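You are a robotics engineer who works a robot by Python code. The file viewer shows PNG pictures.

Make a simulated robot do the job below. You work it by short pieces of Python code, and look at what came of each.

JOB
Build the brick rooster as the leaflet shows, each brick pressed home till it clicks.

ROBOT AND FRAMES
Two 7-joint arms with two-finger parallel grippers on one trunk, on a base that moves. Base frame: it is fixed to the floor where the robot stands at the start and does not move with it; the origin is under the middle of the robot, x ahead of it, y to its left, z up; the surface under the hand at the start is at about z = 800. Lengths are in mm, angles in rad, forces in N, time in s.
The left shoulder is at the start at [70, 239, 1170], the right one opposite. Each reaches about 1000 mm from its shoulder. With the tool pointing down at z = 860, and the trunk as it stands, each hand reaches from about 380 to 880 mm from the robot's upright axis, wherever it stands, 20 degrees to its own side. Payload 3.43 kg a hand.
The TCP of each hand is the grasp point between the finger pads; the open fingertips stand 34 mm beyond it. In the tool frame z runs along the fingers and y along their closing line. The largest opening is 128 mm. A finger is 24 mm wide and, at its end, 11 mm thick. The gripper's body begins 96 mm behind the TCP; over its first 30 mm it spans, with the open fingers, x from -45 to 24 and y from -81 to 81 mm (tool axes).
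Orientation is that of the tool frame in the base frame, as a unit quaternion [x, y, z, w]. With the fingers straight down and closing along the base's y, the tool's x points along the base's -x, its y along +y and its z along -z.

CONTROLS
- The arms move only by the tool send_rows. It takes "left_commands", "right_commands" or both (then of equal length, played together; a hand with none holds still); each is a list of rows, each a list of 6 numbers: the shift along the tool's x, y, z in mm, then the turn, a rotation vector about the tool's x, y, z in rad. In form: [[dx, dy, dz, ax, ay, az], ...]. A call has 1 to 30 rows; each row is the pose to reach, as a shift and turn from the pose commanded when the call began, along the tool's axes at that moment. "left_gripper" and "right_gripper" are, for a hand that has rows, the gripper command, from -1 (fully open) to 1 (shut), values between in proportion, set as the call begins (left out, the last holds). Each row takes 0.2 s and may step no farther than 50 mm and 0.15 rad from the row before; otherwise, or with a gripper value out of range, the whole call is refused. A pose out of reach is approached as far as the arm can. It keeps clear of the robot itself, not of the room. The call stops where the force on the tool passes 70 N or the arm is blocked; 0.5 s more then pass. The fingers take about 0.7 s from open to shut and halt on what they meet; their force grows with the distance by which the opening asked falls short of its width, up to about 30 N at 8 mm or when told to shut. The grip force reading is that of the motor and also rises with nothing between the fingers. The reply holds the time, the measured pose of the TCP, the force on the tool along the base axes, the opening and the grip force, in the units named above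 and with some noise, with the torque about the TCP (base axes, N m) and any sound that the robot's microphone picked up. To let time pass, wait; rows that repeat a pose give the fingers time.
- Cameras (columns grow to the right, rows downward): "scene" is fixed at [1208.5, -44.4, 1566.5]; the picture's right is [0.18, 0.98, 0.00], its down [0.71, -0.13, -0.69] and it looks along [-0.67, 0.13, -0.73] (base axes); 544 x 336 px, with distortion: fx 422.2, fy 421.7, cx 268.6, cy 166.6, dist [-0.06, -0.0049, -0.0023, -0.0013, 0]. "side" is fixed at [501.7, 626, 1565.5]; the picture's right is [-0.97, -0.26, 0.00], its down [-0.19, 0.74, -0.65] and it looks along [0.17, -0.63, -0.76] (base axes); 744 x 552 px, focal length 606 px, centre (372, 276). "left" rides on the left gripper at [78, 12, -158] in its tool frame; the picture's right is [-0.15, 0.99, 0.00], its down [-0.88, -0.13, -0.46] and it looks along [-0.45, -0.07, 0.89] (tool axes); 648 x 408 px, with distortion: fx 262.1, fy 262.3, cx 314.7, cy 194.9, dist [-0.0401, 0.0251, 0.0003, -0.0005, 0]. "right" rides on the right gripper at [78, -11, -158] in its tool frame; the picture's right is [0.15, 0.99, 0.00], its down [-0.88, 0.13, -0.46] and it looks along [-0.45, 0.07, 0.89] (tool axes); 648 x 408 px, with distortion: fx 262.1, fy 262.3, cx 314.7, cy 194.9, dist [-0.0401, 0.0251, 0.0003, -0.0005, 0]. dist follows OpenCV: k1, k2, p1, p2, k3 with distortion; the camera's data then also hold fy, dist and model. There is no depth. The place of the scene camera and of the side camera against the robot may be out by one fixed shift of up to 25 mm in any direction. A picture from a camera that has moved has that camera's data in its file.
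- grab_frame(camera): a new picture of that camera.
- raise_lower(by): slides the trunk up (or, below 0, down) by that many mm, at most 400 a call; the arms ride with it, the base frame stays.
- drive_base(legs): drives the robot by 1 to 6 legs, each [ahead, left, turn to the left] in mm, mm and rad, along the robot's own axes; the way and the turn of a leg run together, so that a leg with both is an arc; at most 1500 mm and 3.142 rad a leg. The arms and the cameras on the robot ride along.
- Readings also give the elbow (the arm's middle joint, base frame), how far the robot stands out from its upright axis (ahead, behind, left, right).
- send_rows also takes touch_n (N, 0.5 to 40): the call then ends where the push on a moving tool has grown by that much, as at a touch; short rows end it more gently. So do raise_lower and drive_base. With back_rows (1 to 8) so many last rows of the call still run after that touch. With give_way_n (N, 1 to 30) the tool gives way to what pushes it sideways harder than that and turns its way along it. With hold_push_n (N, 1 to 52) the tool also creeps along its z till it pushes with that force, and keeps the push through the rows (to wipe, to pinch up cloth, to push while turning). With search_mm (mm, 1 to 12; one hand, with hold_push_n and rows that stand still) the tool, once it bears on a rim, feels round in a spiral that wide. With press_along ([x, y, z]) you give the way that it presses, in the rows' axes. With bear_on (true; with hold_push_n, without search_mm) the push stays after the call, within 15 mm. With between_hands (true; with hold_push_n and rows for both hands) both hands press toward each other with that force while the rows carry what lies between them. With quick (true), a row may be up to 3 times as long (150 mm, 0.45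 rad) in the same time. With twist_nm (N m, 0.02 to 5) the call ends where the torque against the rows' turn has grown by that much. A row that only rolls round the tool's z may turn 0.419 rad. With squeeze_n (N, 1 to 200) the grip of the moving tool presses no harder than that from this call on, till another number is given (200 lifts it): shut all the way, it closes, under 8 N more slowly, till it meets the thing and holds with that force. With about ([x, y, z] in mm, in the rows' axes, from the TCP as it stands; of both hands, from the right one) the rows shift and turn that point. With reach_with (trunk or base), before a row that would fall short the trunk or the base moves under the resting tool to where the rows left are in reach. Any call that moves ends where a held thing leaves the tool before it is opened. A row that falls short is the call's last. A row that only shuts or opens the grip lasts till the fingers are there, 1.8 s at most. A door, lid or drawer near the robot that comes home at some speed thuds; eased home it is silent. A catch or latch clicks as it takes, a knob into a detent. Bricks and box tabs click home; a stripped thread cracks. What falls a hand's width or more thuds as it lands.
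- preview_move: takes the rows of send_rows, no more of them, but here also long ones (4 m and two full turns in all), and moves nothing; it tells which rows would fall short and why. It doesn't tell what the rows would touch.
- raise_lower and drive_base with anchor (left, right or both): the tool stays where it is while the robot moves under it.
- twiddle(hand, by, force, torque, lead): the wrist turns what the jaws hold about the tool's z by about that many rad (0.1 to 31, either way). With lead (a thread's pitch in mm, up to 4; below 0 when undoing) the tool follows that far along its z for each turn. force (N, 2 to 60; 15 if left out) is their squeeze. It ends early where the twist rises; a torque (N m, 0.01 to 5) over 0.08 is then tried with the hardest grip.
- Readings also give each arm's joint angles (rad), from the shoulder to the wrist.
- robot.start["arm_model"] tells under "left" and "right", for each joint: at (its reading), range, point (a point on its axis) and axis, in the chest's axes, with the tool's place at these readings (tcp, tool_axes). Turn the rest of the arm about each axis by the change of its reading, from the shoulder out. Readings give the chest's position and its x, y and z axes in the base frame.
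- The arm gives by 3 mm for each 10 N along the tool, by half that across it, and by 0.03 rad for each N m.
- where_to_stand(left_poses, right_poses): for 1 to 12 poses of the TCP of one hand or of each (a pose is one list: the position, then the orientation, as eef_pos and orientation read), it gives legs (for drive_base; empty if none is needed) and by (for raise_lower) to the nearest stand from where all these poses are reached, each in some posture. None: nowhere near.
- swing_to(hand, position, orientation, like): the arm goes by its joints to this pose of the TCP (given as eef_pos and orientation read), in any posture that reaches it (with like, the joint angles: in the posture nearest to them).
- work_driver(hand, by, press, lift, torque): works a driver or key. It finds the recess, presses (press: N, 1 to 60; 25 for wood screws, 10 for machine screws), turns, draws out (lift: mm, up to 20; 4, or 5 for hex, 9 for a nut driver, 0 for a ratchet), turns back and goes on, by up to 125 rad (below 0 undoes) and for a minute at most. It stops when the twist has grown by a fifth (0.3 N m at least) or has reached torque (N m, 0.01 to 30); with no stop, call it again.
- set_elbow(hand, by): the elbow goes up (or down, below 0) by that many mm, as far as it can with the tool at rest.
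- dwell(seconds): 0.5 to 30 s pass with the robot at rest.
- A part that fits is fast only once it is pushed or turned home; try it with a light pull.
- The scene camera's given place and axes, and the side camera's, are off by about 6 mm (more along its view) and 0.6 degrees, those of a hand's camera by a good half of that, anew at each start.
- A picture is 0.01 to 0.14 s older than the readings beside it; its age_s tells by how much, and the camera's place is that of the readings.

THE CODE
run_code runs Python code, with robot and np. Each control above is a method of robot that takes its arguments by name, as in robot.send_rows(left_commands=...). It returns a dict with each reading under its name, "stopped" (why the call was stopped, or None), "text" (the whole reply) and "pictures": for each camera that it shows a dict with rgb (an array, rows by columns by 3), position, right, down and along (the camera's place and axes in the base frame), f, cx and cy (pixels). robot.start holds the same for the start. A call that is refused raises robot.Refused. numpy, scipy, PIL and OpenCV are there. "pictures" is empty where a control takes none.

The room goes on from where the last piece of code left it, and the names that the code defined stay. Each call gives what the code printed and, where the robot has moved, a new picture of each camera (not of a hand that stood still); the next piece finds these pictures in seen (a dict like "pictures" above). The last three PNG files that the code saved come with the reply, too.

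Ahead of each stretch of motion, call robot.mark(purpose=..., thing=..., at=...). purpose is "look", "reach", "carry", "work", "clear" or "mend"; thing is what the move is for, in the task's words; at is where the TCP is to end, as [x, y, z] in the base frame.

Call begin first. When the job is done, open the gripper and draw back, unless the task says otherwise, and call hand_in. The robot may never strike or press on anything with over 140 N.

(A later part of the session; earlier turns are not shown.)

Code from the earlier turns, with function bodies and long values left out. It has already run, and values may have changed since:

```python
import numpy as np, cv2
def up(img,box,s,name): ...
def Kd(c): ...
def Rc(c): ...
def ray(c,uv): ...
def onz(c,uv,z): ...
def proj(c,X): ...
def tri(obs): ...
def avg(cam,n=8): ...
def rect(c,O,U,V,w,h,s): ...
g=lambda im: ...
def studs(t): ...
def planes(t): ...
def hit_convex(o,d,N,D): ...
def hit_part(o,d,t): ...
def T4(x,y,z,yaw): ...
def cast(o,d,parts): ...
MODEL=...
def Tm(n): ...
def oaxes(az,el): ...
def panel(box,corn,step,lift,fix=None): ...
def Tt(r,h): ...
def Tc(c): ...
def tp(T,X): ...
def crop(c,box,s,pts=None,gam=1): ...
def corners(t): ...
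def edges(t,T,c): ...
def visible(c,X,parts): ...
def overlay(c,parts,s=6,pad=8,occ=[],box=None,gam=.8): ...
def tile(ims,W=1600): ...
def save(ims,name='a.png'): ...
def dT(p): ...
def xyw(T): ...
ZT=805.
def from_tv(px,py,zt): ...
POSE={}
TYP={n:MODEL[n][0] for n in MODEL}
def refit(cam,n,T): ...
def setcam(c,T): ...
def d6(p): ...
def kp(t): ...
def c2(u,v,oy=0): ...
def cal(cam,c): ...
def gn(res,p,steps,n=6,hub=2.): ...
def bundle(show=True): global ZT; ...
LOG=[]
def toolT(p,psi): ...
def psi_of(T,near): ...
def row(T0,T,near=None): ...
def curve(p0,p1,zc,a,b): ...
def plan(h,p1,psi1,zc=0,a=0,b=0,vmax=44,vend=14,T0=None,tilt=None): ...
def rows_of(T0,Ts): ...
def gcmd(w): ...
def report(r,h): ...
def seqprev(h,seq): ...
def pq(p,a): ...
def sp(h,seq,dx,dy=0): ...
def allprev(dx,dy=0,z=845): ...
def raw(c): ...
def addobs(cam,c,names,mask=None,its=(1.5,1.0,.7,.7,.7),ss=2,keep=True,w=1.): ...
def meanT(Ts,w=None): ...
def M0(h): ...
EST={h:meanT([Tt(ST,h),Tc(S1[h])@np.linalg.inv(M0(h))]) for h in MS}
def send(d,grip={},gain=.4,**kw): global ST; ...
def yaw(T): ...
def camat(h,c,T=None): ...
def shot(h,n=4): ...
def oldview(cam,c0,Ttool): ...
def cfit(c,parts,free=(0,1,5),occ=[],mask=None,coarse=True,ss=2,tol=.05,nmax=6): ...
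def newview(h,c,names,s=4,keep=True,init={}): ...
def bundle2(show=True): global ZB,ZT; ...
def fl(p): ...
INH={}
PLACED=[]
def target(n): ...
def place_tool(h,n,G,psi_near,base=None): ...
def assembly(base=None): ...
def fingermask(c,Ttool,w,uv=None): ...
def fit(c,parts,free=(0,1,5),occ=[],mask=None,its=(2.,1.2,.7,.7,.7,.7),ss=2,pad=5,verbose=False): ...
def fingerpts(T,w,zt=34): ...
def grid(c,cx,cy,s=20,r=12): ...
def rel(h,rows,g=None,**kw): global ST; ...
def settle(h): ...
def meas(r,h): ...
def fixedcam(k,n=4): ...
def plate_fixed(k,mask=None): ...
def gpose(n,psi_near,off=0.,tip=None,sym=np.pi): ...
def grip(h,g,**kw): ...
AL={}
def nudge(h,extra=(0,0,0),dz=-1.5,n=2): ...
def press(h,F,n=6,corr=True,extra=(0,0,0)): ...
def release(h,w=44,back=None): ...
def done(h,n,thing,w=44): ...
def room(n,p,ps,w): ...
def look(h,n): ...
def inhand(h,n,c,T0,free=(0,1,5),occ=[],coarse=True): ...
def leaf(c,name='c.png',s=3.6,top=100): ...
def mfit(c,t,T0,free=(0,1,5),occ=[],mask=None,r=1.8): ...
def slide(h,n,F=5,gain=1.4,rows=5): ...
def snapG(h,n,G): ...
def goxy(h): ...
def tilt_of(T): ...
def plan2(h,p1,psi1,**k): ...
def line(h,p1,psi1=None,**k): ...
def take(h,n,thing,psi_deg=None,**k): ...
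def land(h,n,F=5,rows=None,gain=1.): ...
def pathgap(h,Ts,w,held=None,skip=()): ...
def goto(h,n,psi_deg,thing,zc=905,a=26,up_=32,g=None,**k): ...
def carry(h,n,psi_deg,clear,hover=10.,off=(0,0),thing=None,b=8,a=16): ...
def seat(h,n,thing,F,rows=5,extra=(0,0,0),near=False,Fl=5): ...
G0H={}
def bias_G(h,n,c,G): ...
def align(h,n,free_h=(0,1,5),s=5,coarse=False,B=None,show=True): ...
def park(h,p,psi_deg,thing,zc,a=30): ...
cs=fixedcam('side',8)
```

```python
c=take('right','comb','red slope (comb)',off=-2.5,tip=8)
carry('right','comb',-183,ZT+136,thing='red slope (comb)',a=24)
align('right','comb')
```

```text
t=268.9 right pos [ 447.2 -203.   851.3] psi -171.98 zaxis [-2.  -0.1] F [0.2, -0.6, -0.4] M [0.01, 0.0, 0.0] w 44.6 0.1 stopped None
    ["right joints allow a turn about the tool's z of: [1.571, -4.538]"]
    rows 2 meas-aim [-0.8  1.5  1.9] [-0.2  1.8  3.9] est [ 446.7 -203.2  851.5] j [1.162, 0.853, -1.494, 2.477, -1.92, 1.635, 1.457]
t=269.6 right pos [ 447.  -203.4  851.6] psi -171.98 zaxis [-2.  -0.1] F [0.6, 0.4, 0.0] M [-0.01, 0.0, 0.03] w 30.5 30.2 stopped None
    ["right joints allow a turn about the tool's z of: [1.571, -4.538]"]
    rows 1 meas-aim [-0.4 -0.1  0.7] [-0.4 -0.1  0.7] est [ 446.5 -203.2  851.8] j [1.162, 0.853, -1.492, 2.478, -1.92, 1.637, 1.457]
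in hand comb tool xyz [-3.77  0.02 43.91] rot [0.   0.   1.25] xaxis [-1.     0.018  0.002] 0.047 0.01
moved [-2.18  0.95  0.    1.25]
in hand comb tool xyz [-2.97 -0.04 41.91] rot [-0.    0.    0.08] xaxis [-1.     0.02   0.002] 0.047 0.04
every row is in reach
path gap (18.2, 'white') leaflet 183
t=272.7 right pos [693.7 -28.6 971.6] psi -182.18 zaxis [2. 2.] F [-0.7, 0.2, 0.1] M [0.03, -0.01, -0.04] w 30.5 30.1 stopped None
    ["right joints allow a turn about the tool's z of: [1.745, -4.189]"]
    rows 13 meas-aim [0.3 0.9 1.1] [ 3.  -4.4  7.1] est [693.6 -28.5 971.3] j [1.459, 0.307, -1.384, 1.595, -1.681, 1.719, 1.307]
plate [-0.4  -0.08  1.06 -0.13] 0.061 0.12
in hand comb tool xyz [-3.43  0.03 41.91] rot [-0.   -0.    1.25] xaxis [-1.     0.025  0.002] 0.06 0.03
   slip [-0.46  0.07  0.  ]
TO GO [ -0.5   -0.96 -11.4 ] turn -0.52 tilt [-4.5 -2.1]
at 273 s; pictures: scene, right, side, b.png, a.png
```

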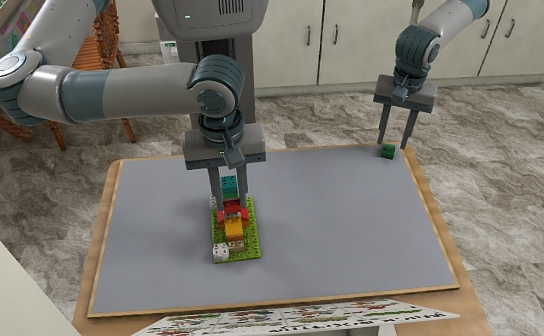

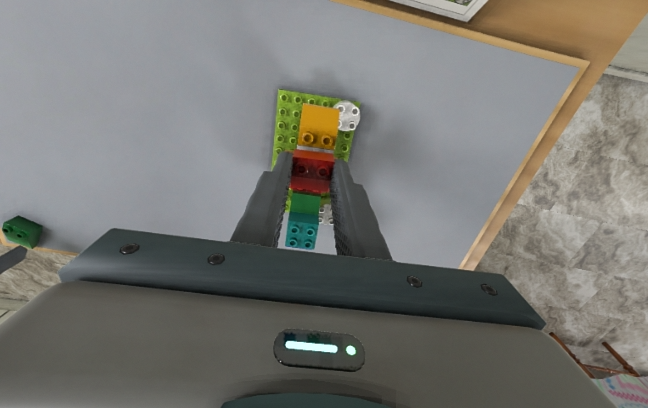

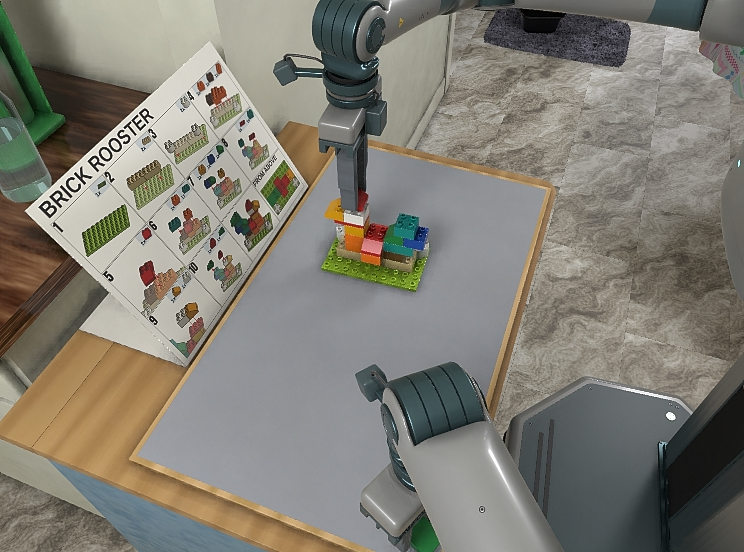

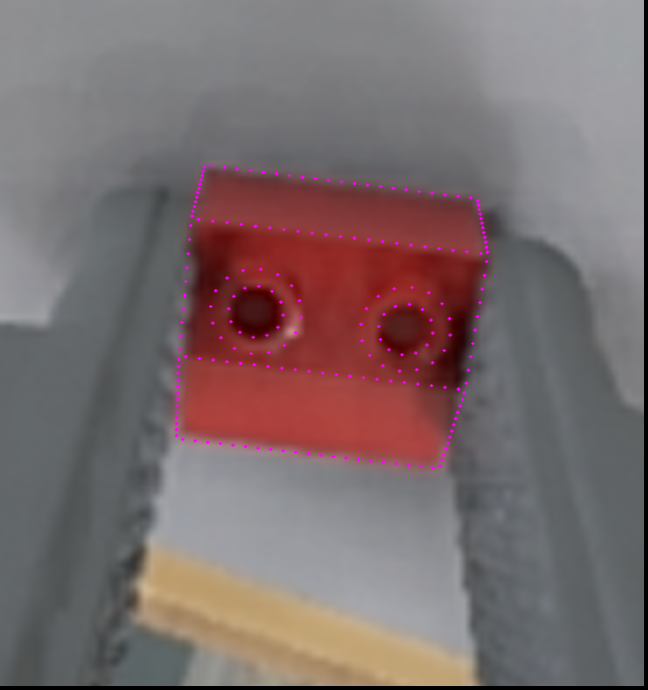

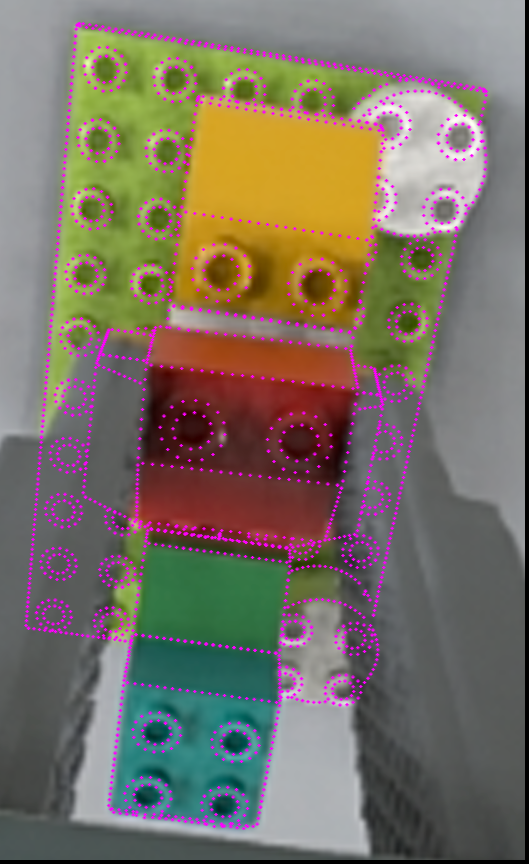

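```python
h='right';n='comb';c=AL['c']
print(INH[h].round(3),G0H[h][:3,3])
Th=EST[h]@INH[h]
uv=proj(c,tp(Th,corners(TYP[n])));box=(*np.floor(uv.min(0)-10),*np.ceil(uv.max(0)+10))
save([overlay(c,[(TYP[n],Th)],12,box=box,gam=.6),crop(c,box,12,None,.6)],'b.png')
```

```text
[[-1.     0.004 -0.002 -3.159]
 [ 0.004  1.    -0.    -0.014]
 [ 0.002 -0.    -1.    41.906]
 [ 0.     0.     0.     1.   ]] [-2.975 -0.04  41.905]
at 273 s; pictures: b.png
```

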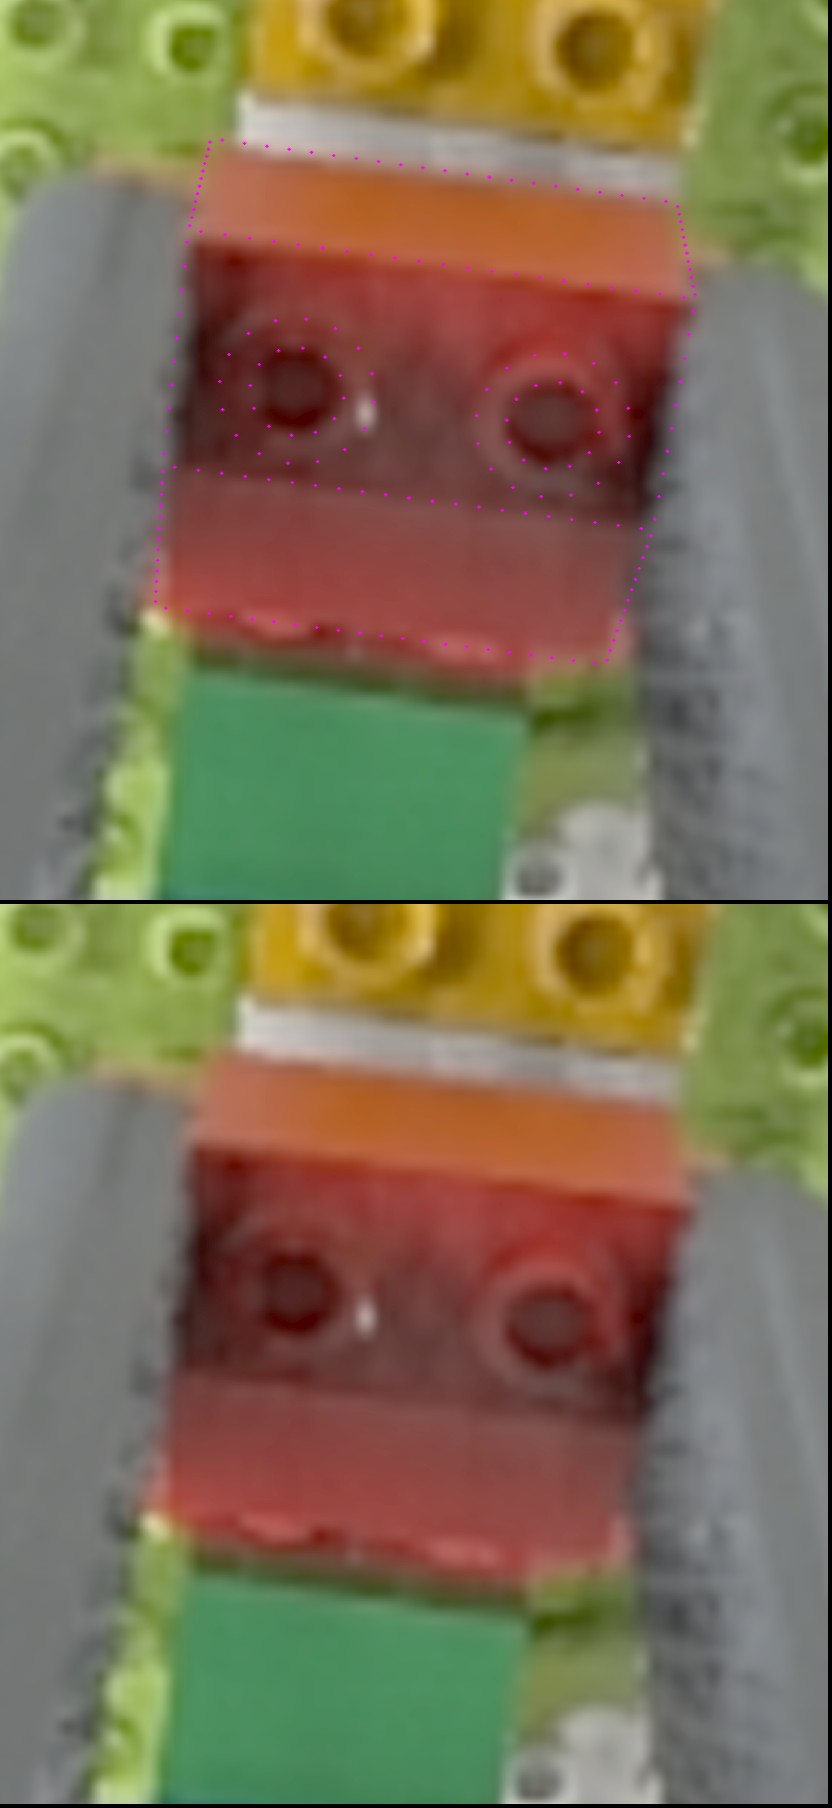

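```python
G0H['right'][0,3]=-3.3;INH['right'][0,3]=-3.3;AL['go'][0]+=.15
ok=seat('right','comb','red slope (comb)',20)
```

```text
t=274.3 right pos [691.9 -29.  964.1] psi -182.75 zaxis [6.1 3.9] F [0.4, -1.4, 5.9] M [-0.01, 0.04, -0.05] w 30.5 30.0 stopped None
    ["right joints allow a turn about the tool's z of: [1.745, -4.189]"]
    est [692.6 -29.7 963.8] mean F [-0.01, -0.15, 1.53]
plate [-0.45 -0.02  2.17 -0.1 ] 0.061 0.02
in hand comb tool xyz [-3.47  0.02 41.91] rot [0.   0.   1.16] xaxis [-1.     0.024  0.002] 0.064 0.04
   slip [-0.17  0.06  0.  ]
TO GO [ 0.39  0.31 -3.17] turn -0.01 tilt [-7.3 -2.2]
t=275.6 right pos [693.4 -29.5 960.8] psi -182.64 zaxis [2. 2.] F [-0.1, -1.7, 19.9] M [-0.15, 0.26, 0.01] w 30.5 30.4 stopped None
    ["right joints allow a turn about the tool's z of: [1.745, -4.189]", 'heard: click']
    est [693.2 -29.2 960.2] mean F [-0.38, -1.51, 13.59]
sank 3.7 of 3.2 CLICK
plate [ 0.05  0.43  1.68 -0.07] 0.062 0.05
in hand comb tool xyz [-3.72 -0.21 41.91] rot [ 0.   -0.    0.14] xaxis [-1.     0.007  0.002] 0.066 0.08
   slip [-0.42 -0.17  0.  ]
TO GO [0.5  0.21 0.19] turn 0.10 tilt [-5.1 -1.7]
CLICKED
at 276 s; pictures: scene, right, side, a.png
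```

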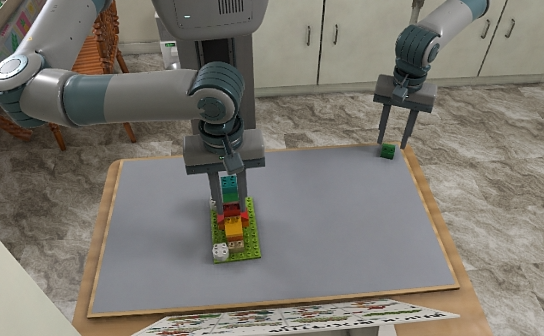

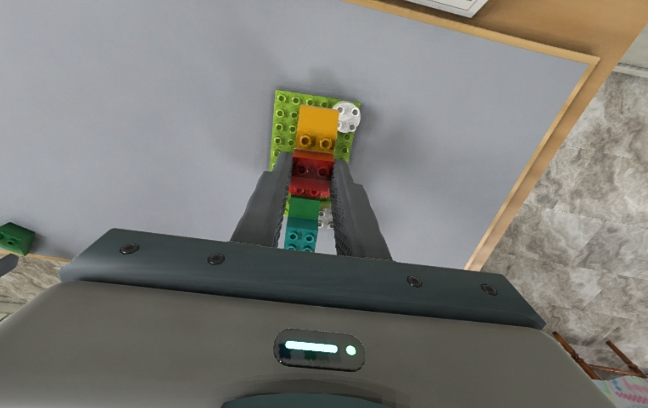

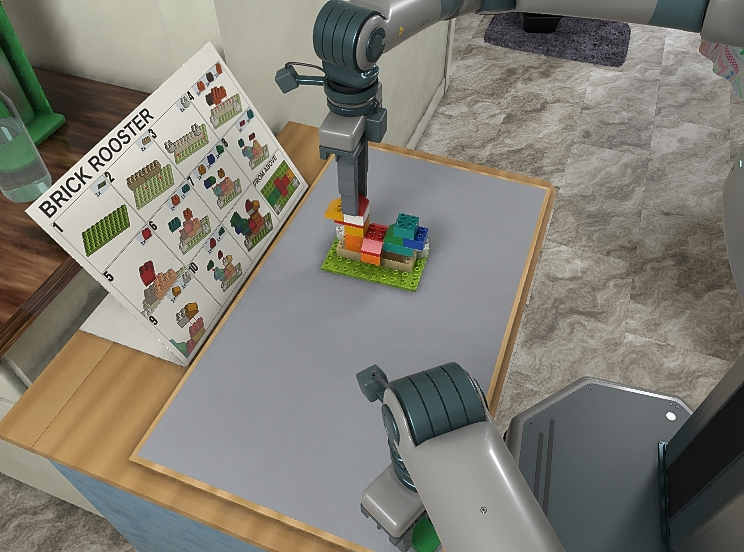

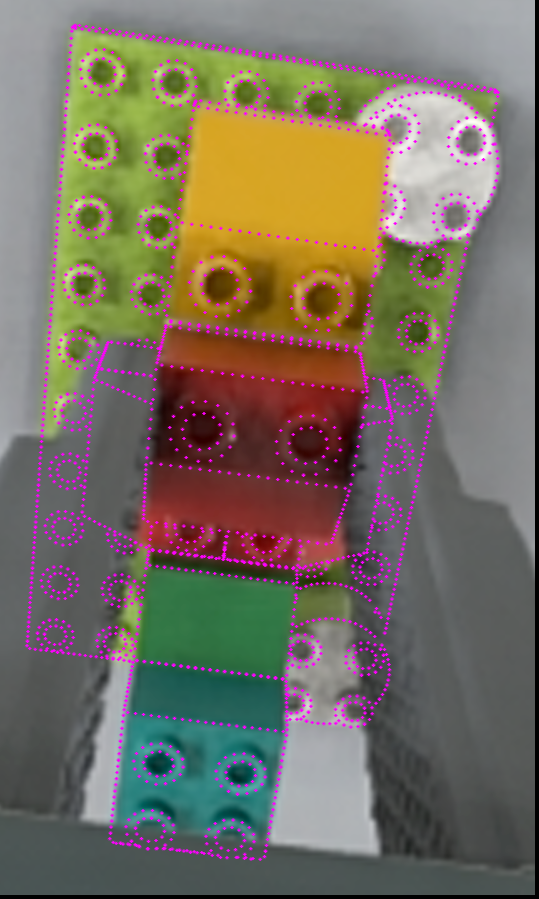

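```python
done('right','comb','red slope (comb)',44)
park('right',np.array([630.,-280.,1004.]),-183,'red slope (comb)',zc=1004,a=28)
c=look('left','gs3')
c=take('left','gs3','green 2x3 slope (tail)',off=-9,tip=7.5)
```

```text
t=276.3 right pos [693.7 -29.6 960.7] psi -182.64 zaxis [0. 2.] F [-3.8, -0.6, 5.5] M [-0.03, 0.15, 0.02] w 30.4 30.5 stopped None
    ["right joints allow a turn about the tool's z of: [1.745, -4.189]"]
    est [693.6 -30.  960.6] mean F None
t=277.3 right pos [693.8 -29.4 960.9] psi -182.64 zaxis [-2.  0.] F [0.0, -0.8, -0.1] M [0.0, 0.0, 0.01] w 44.4 0.1 stopped None
    ["right joints allow a turn about the tool's z of: [1.745, -4.189]"]
    est [693.7 -29.8 960.8] mean F [-0.32, -0.11, 0.02]
every row is in reach
path gap (13.2, 'comb') leaflet 184
t=279.9 right pos [ 627.4 -281.4 1001.8] psi -183.32 zaxis [ 5.9 -2.2] F [0.6, 0.6, -0.3] M [0.0, 0.02, -0.02] w 44.4 0.1 stopped None
    ["right joints allow a turn about the tool's z of: [1.745, -4.014]"]
    rows 9 meas-aim [-2.8 -0.5 -1.9] [-2.  -7.  -3.2] est [ 627.5 -280.4 1002.3] j [1.504, 0.899, -1.368, 1.969, -1.559, 1.723, 1.121]
seen gs3 [-0.07 -1.88  0.    0.88] 0.074 0.01
t=281.4 left pos [504.2 380.3 846.4] psi 150.34 zaxis [ 1.4 -2.4] F [0.4, 0.4, 0.3] M [0.0, 0.01, 0.02] w 44.2 0.0 stopped None
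    ["left joints allow a turn about the tool's z of: [3.491, -2.443]"]
    rows 3 meas-aim [-0.9 -1.1 -2.3] [-1.4 -0.4 -3.5] est [504.4 380.3 847.6] j [1.134, 1.269, -1.419, 2.236, -1.84, 1.436, 0.461]
t=282.0 left pos [504.6 379.5 848.2] psi 150.34 zaxis [ 1.9 -0.5] F [0.2, 0.0, 0.7] M [0.02, 0.02, 0.01] w 31.0 30.2 stopped None
    ["left joints allow a turn about the tool's z of: [3.491, -2.443]"]
    rows 1 meas-aim [ 0.7 -0.6  0.6] [ 0.2 -0.5 -1.9] est [504.7 380.1 847.9] j [1.134, 1.267, -1.419, 2.236, -1.84, 1.438, 0.461]
in hand gs3 tool xyz [-10.12  -0.33  39.91] rot [ 0.    0.   -0.33] xaxis [-1.    -0.002 -0.002] 0.075 0.0
moved [-1.15 -0.39  0.   -0.33]
in hand gs3 tool xyz [-9.27 -0.14 37.91] rot [ 0.   -0.    0.08] xaxis [-1.    -0.001 -0.002] 0.075 0.02
at 282 s; pictures: scene, right, left, side, a.png, b.png
```

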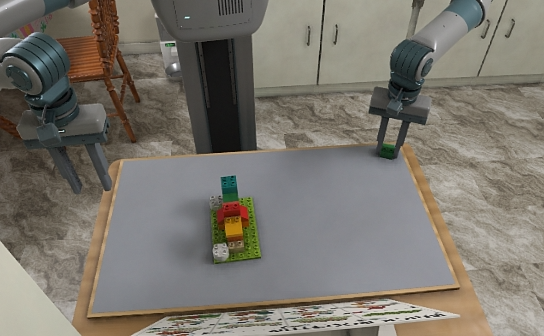

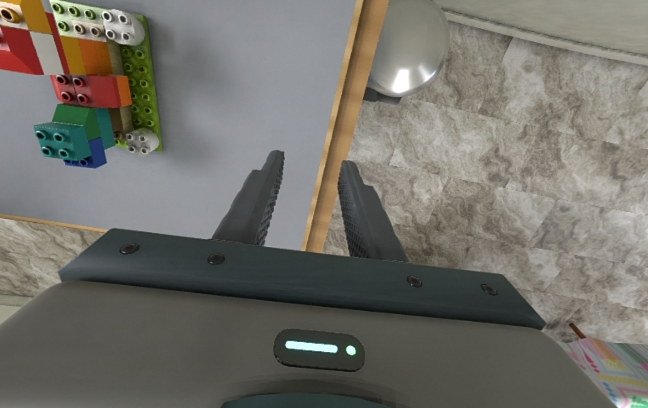

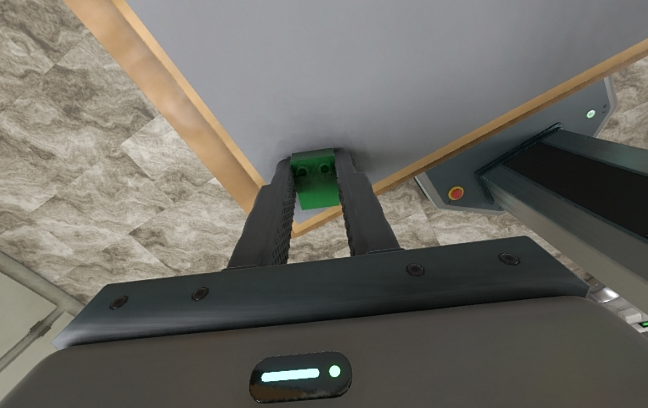

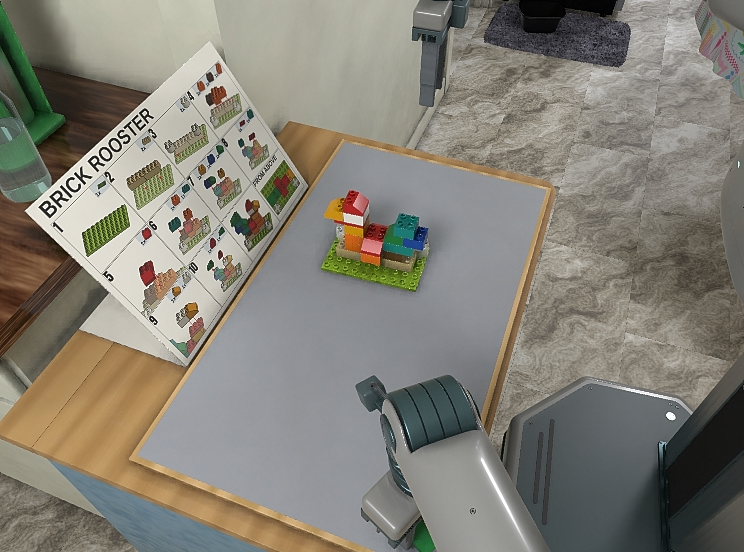

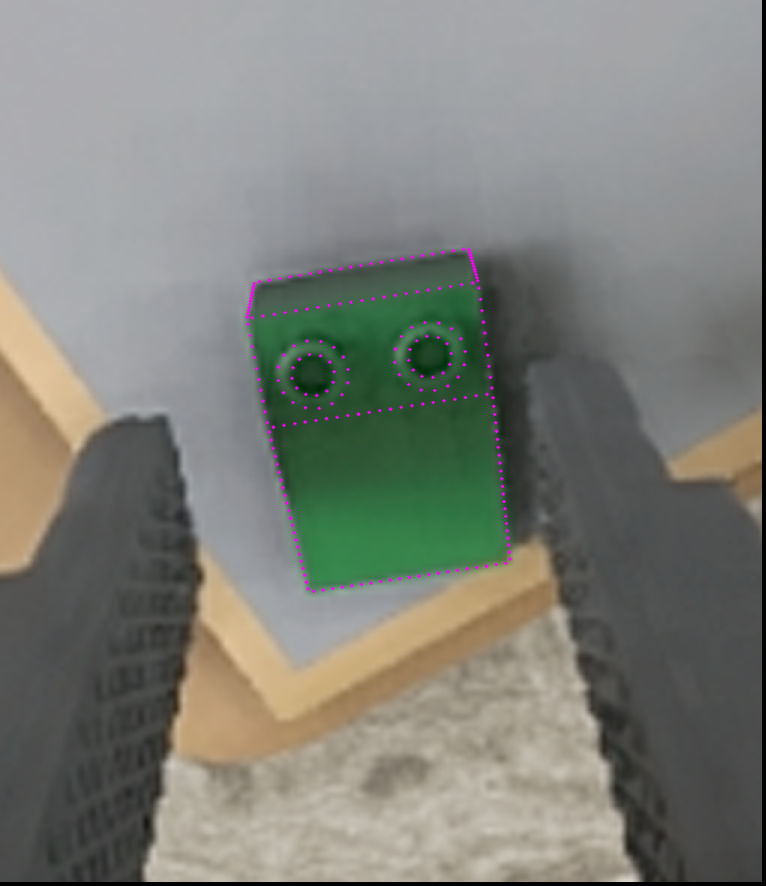

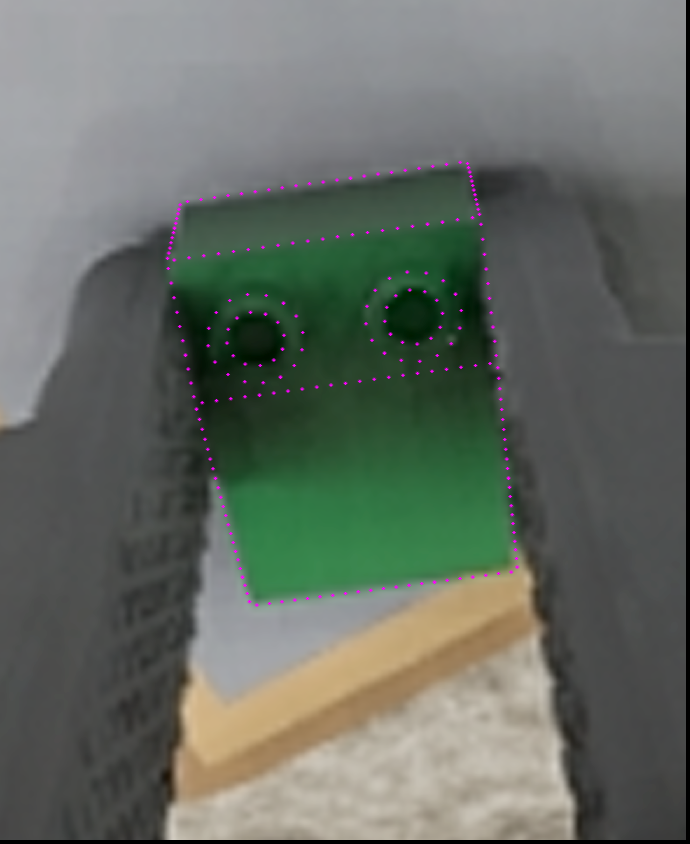

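```python
carry('left','gs3',177,ZT+132,thing='green 2x3 slope (tail)',a=24)
align('left','gs3')
```

```text
every row is in reach
path gap (19.2, 'teal2') leaflet 248
t=286.5 left pos [610.  -23.  960.9] psi 177.48 zaxis [-4.   2.1] F [-0.2, 0.1, -0.7] M [0.0, 0.0, 0.04] w 31.0 29.8 stopped None
    ["left joints allow a turn about the tool's z of: [4.363, -1.571]"]
    rows 15 meas-aim [-1.7  1.3  0. ] [ 5.2  6.  -1.7] est [610.4 -24.3 960.1] j [1.485, 0.241, -1.459, 1.791, -1.632, 1.681, 1.501]
plate [-0.84 -0.16  0.36  0.08] 0.062 0.05
in hand gs3 tool xyz [-9.14 -0.13 37.91] rot [ 0.   -0.    0.43] xaxis [-1.     0.006 -0.002] 0.043 0.0
   slip [0.13 0.01 0.  ]
TO GO [  0.84  -1.41 -11.04] turn 0.08 tilt [ 6.3 -4.2]
at 286 s; pictures: scene, left, side, a.png
```

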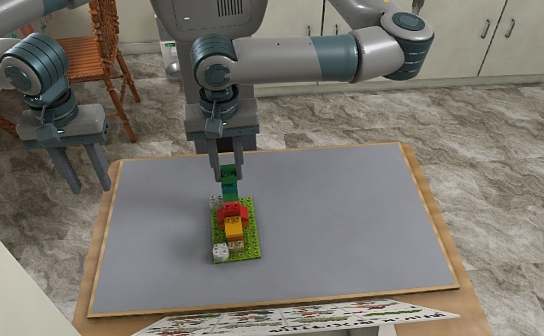

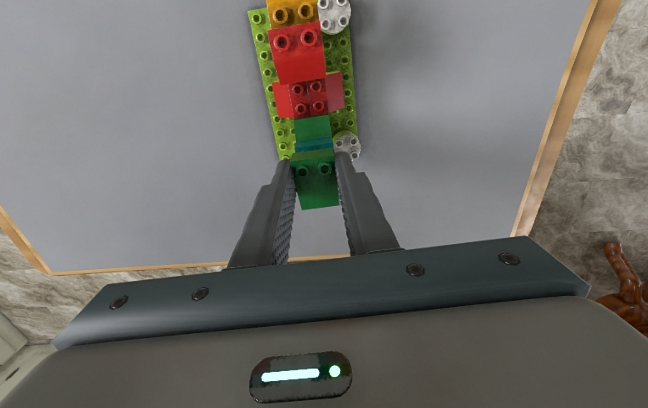

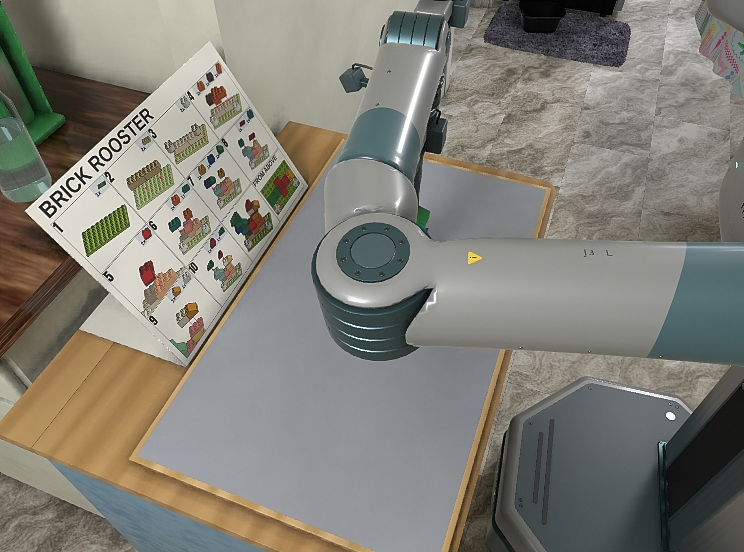

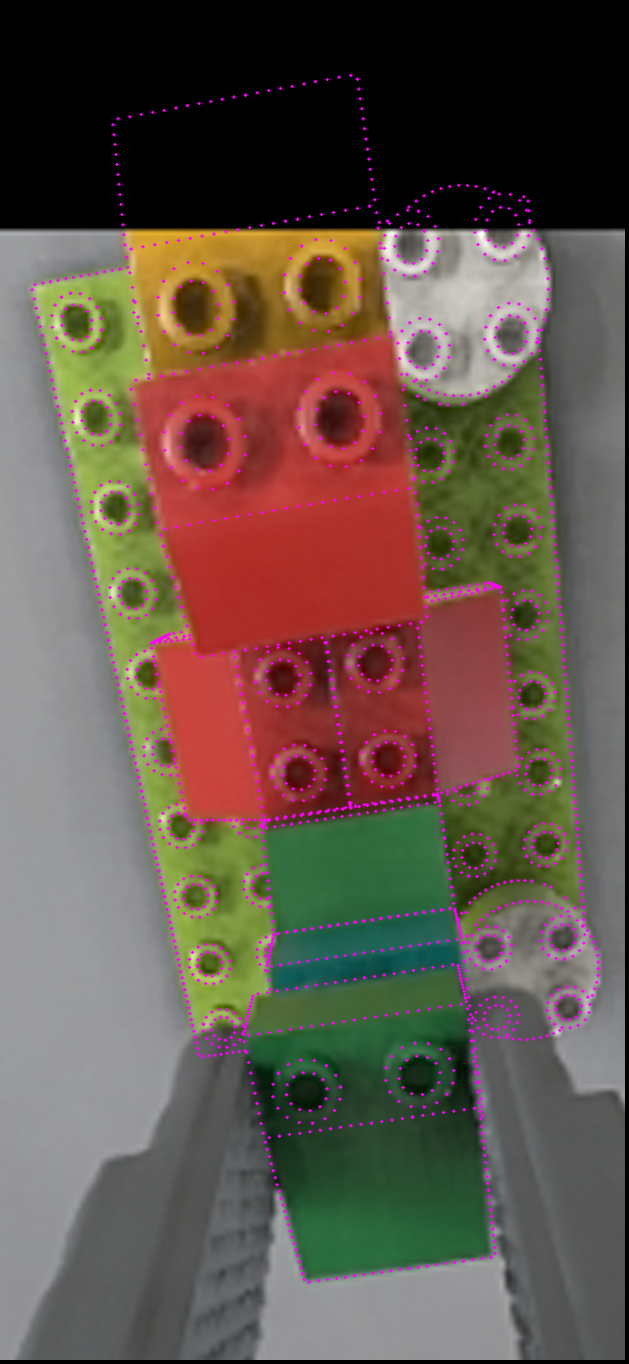

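```python
ok=seat('left','gs3','green 2x3 slope (tail)',20)
```

```text
t=287.8 left pos [612.4 -25.1 953.4] psi 177.48 zaxis [-4.   2.1] F [-0.1, -0.6, 5.4] M [0.01, 0.04, -0.02] w 31.0 29.8 stopped None
    ["left joints allow a turn about the tool's z of: [4.363, -1.571]"]
    est [612.  -25.3 953.5] mean F [0.13, -0.16, 0.92]
plate [-0.11  0.03  1.05 -0.01] 0.06 0.04
in hand gs3 tool xyz [-9.13 -0.15 37.91] rot [-0.   -0.    0.38] xaxis [-1.     0.006 -0.002] 0.043 0.0
   slip [ 0.14 -0.01  0.  ]
TO GO [-0.18 -0.13 -3.98] turn 0.02 tilt [ 6.8 -4.4]
t=289.0 left pos [611.9 -25.7 950.4] psi 177.48 zaxis [0. 2.] F [-2.1, 2.2, 19.3] M [0.01, 0.03, -0.02] w 31.0 30.1 stopped None
    ["left joints allow a turn about the tool's z of: [4.363, -1.571]", 'heard: click']
    est [612.1 -25.9 950.1] mean F [-1.18, 1.21, 12.82]
sank 3.4 of 4.0 CLICK
plate [ 0.18 -0.56  0.96 -0.04] 0.059 0.07
in hand gs3 tool xyz [-9.17 -0.16 37.91] rot [0.   0.   0.22] xaxis [-1.     0.003 -0.002] 0.043 0.01
   slip [ 0.1  -0.02  0.  ]
TO GO [-0.05 -0.04 -0.6 ] turn 0.03 tilt [ 2.4 -3.2]
CLICKED
at 289 s; pictures: scene, left, side, a.png
```

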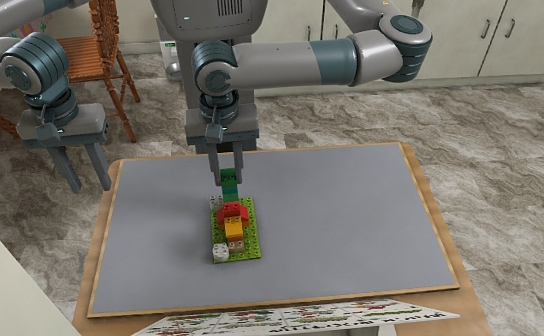

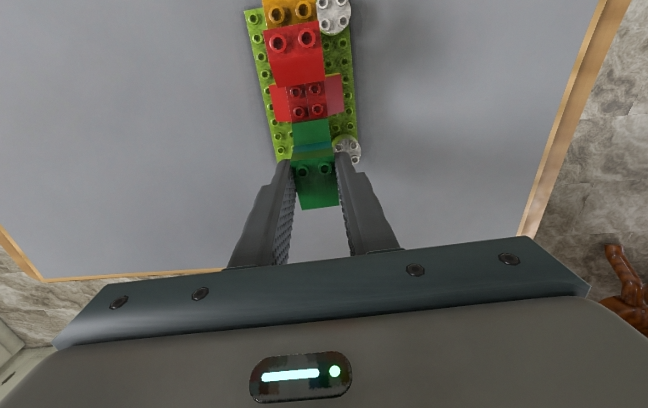

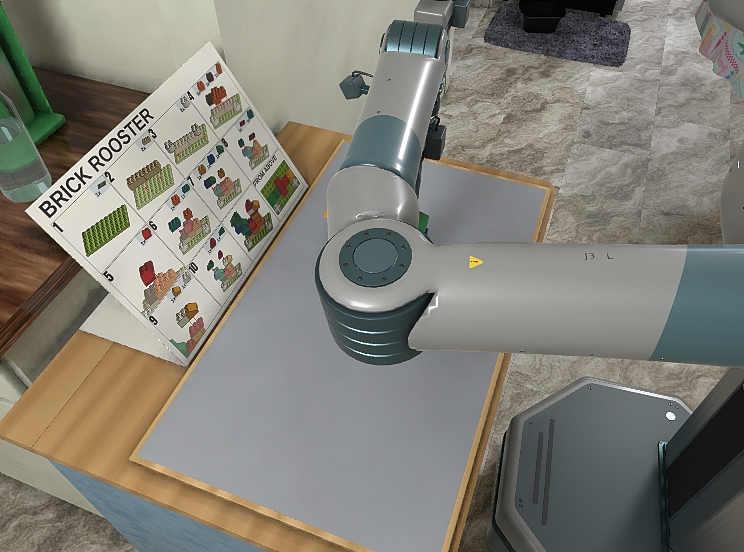

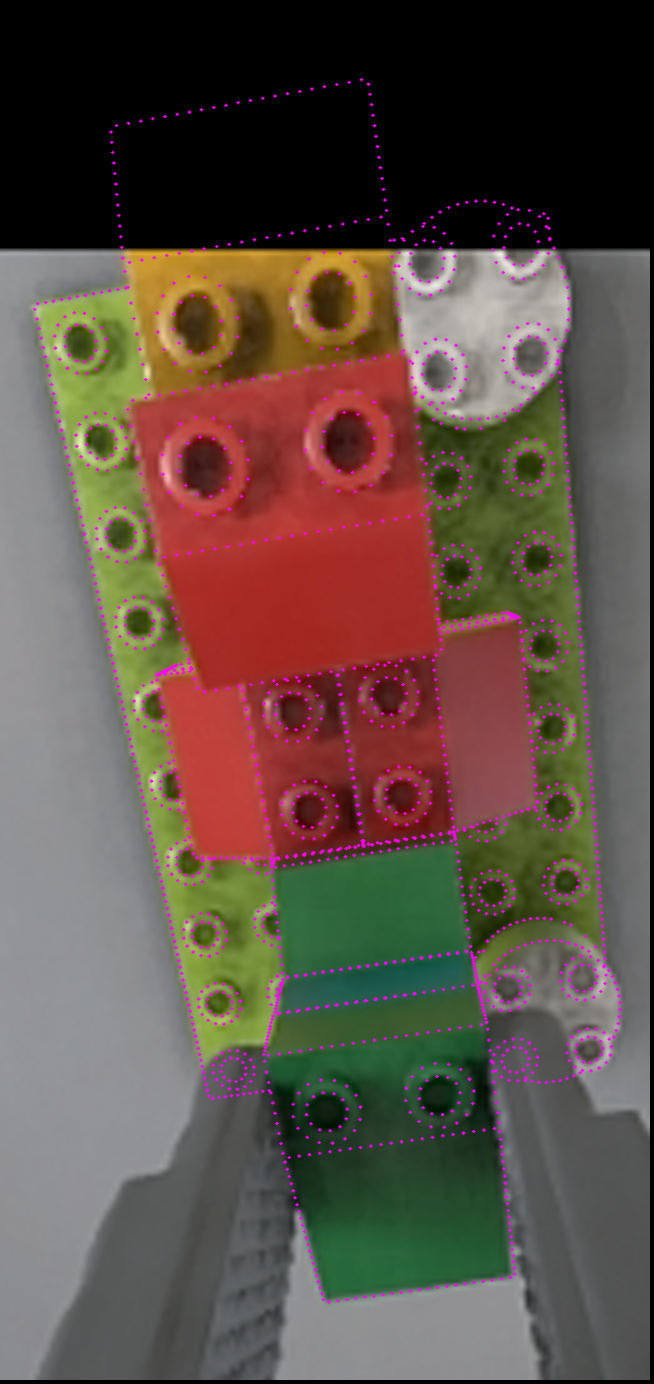

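```python
done('left','gs3','green 2x3 slope (tail)',46)
park('left',np.array([470.,370.,996.]),170,'green 2x3 slope (tail)',zc=996,a=30)
ims=[]
for k,s in(('side',7),('scene',8)):
    cc=fixedcam(k,8);B,e,st=cfit(cc,assembly(),coarse=False);print(k,xyw(B),round(e,3))
    uv=np.vstack([proj(cc,tp(T,corners(t))) for t,T in assembly(B)]);box=(*np.floor(uv.min(0)-8),*np.ceil(uv.max(0)+8))
    save([overlay(cc,assembly(B),s,box=box),crop(cc,box,s,None,.8)],{'side':'a.png','scene':'b.png'}[k])
print(sorted(PLACED)==sorted(MODEL),len(PLACED),sum('heard: click' in t for t in LOG))
print([l for t in LOG for l in t.split('\n') if 'heard' in l and 'heard: click'!=l.strip()])
```

```text
t=289.7 left pos [612.1 -25.8 950.4] psi 177.48 zaxis [-2.  2.] F [-0.8, 1.2, 4.0] M [-0.02, -0.07, 0.02] w 31.0 30.0 stopped None
    ["left joints allow a turn about the tool's z of: [4.363, -1.571]"]
    est [612.3 -26.  950.2] mean F None
t=290.4 left pos [612.4 -25.6 948.7] psi 177.48 zaxis [-6.   2.1] F [0.1, -0.6, -0.4] M [-0.02, -0.01, 0.03] w 46.0 0.1 stopped None
    ["left joints allow a turn about the tool's z of: [4.363, -1.571]"]
    est [612.1 -25.5 949.6] mean F [0.29, 0.08, -0.65]
every row is in reach
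path gap (9.1, 'gs3') leaflet 249
t=294.3 left pos [468.5 370.8 994.1] psi 170.36 zaxis [ 3.8 -2.3] F [0.2, 0.1, 0.5] M [0.01, -0.02, 0.03] w 46.0 0.1 stopped None
    ["left joints allow a turn about the tool's z of: [3.84, -2.094]"]
    rows 13 meas-aim [-2.3  0.2 -1.4] [-4.6 -7.7  5.3] est [467.9 370.2 994.7] j [1.436, 1.333, -1.288, 2.403, -1.484, 1.689, 0.902]
side [659.36 -28.73 807.95  -2.46] 0.083
scene [659.5  -28.06 807.95  -2.62] 0.061
True 20 20
[]
at 294 s; pictures: scene, left, side, a.png, b.png
```

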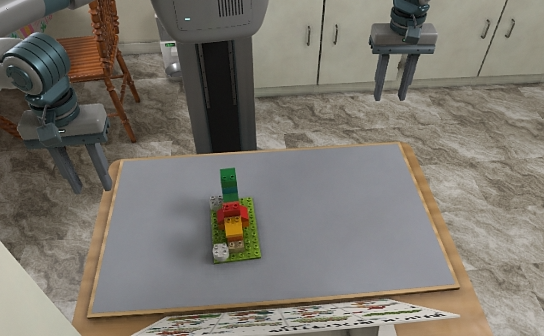

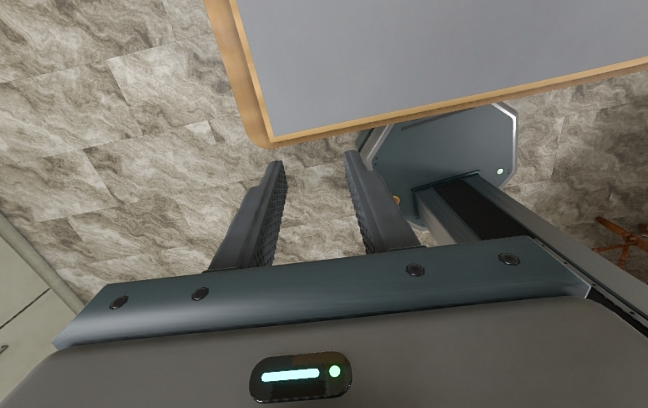

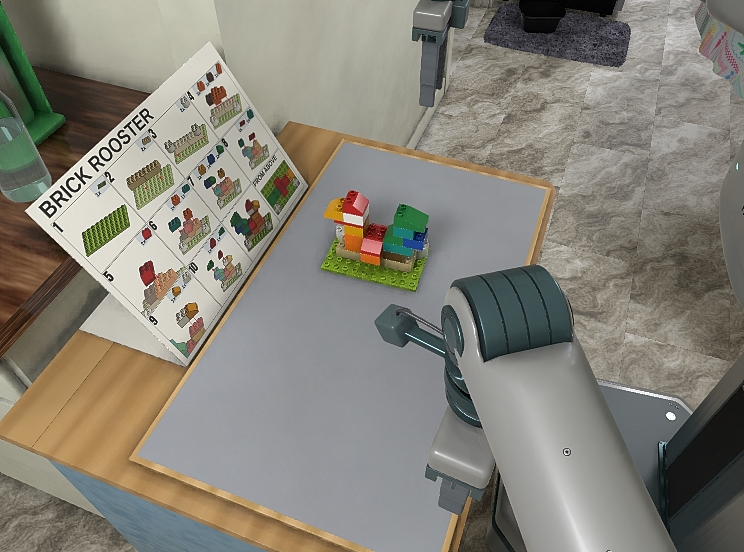

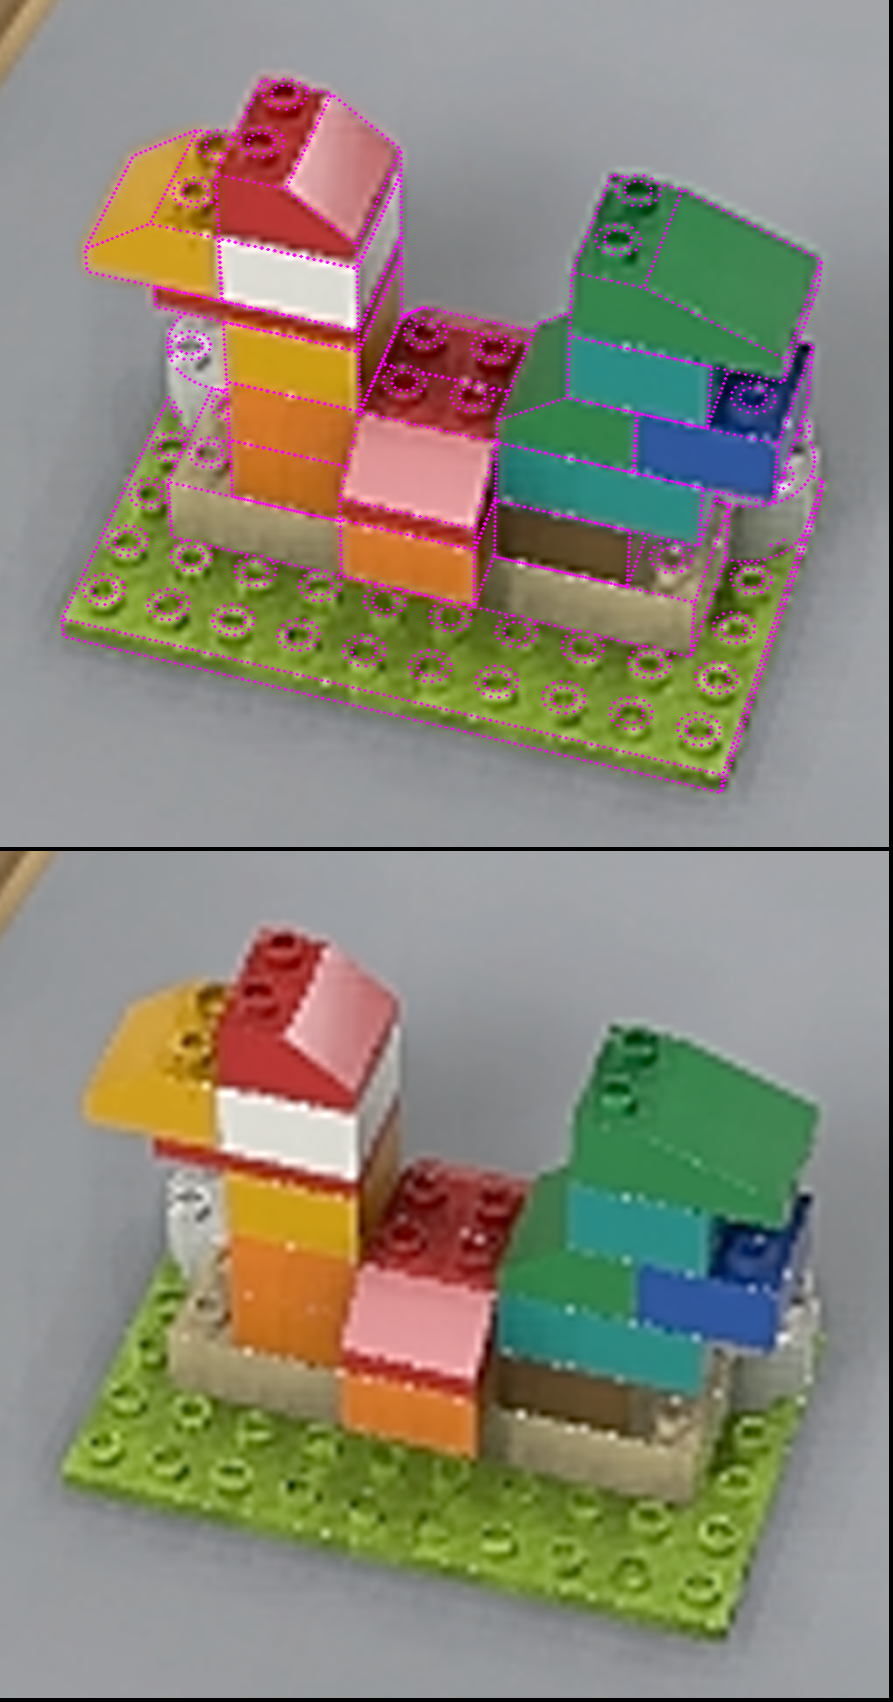

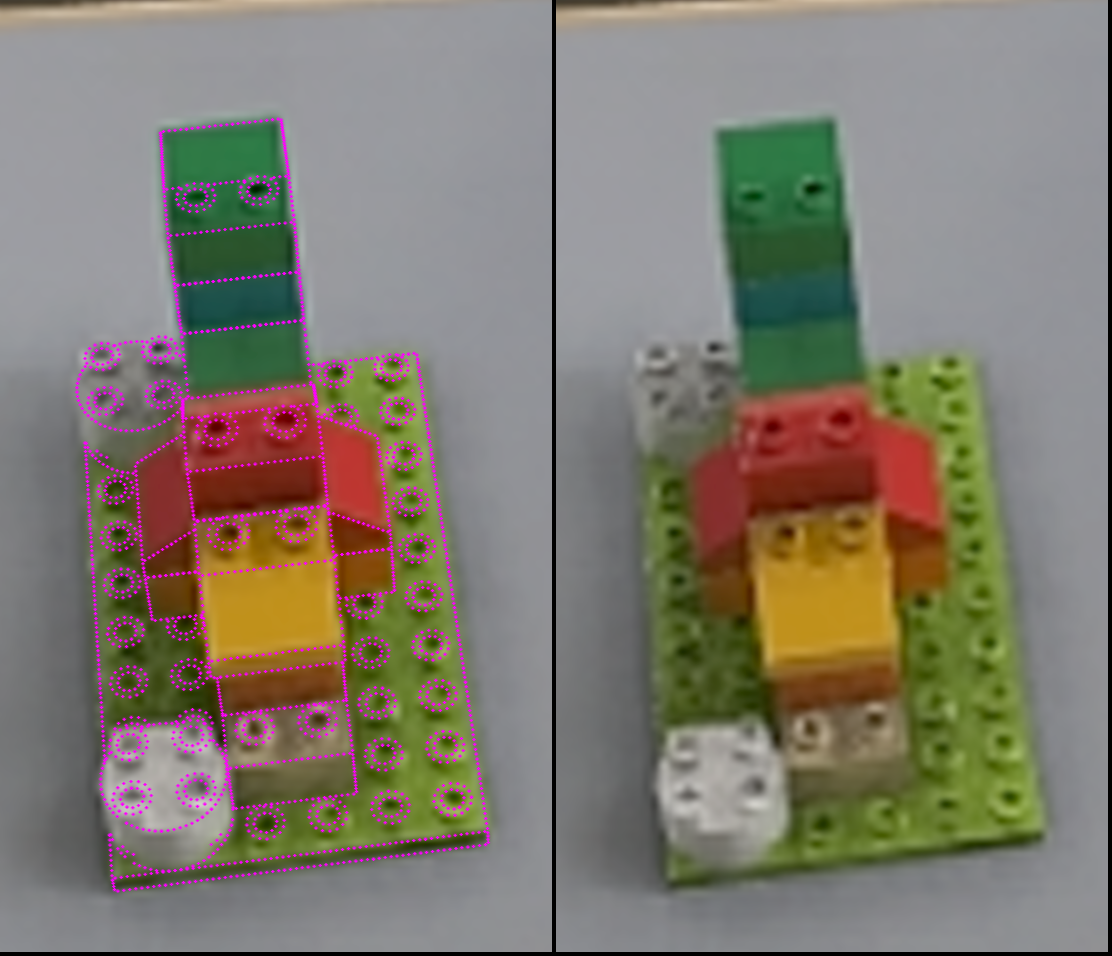

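Request:
hand_in()

```text
Handed in.
```

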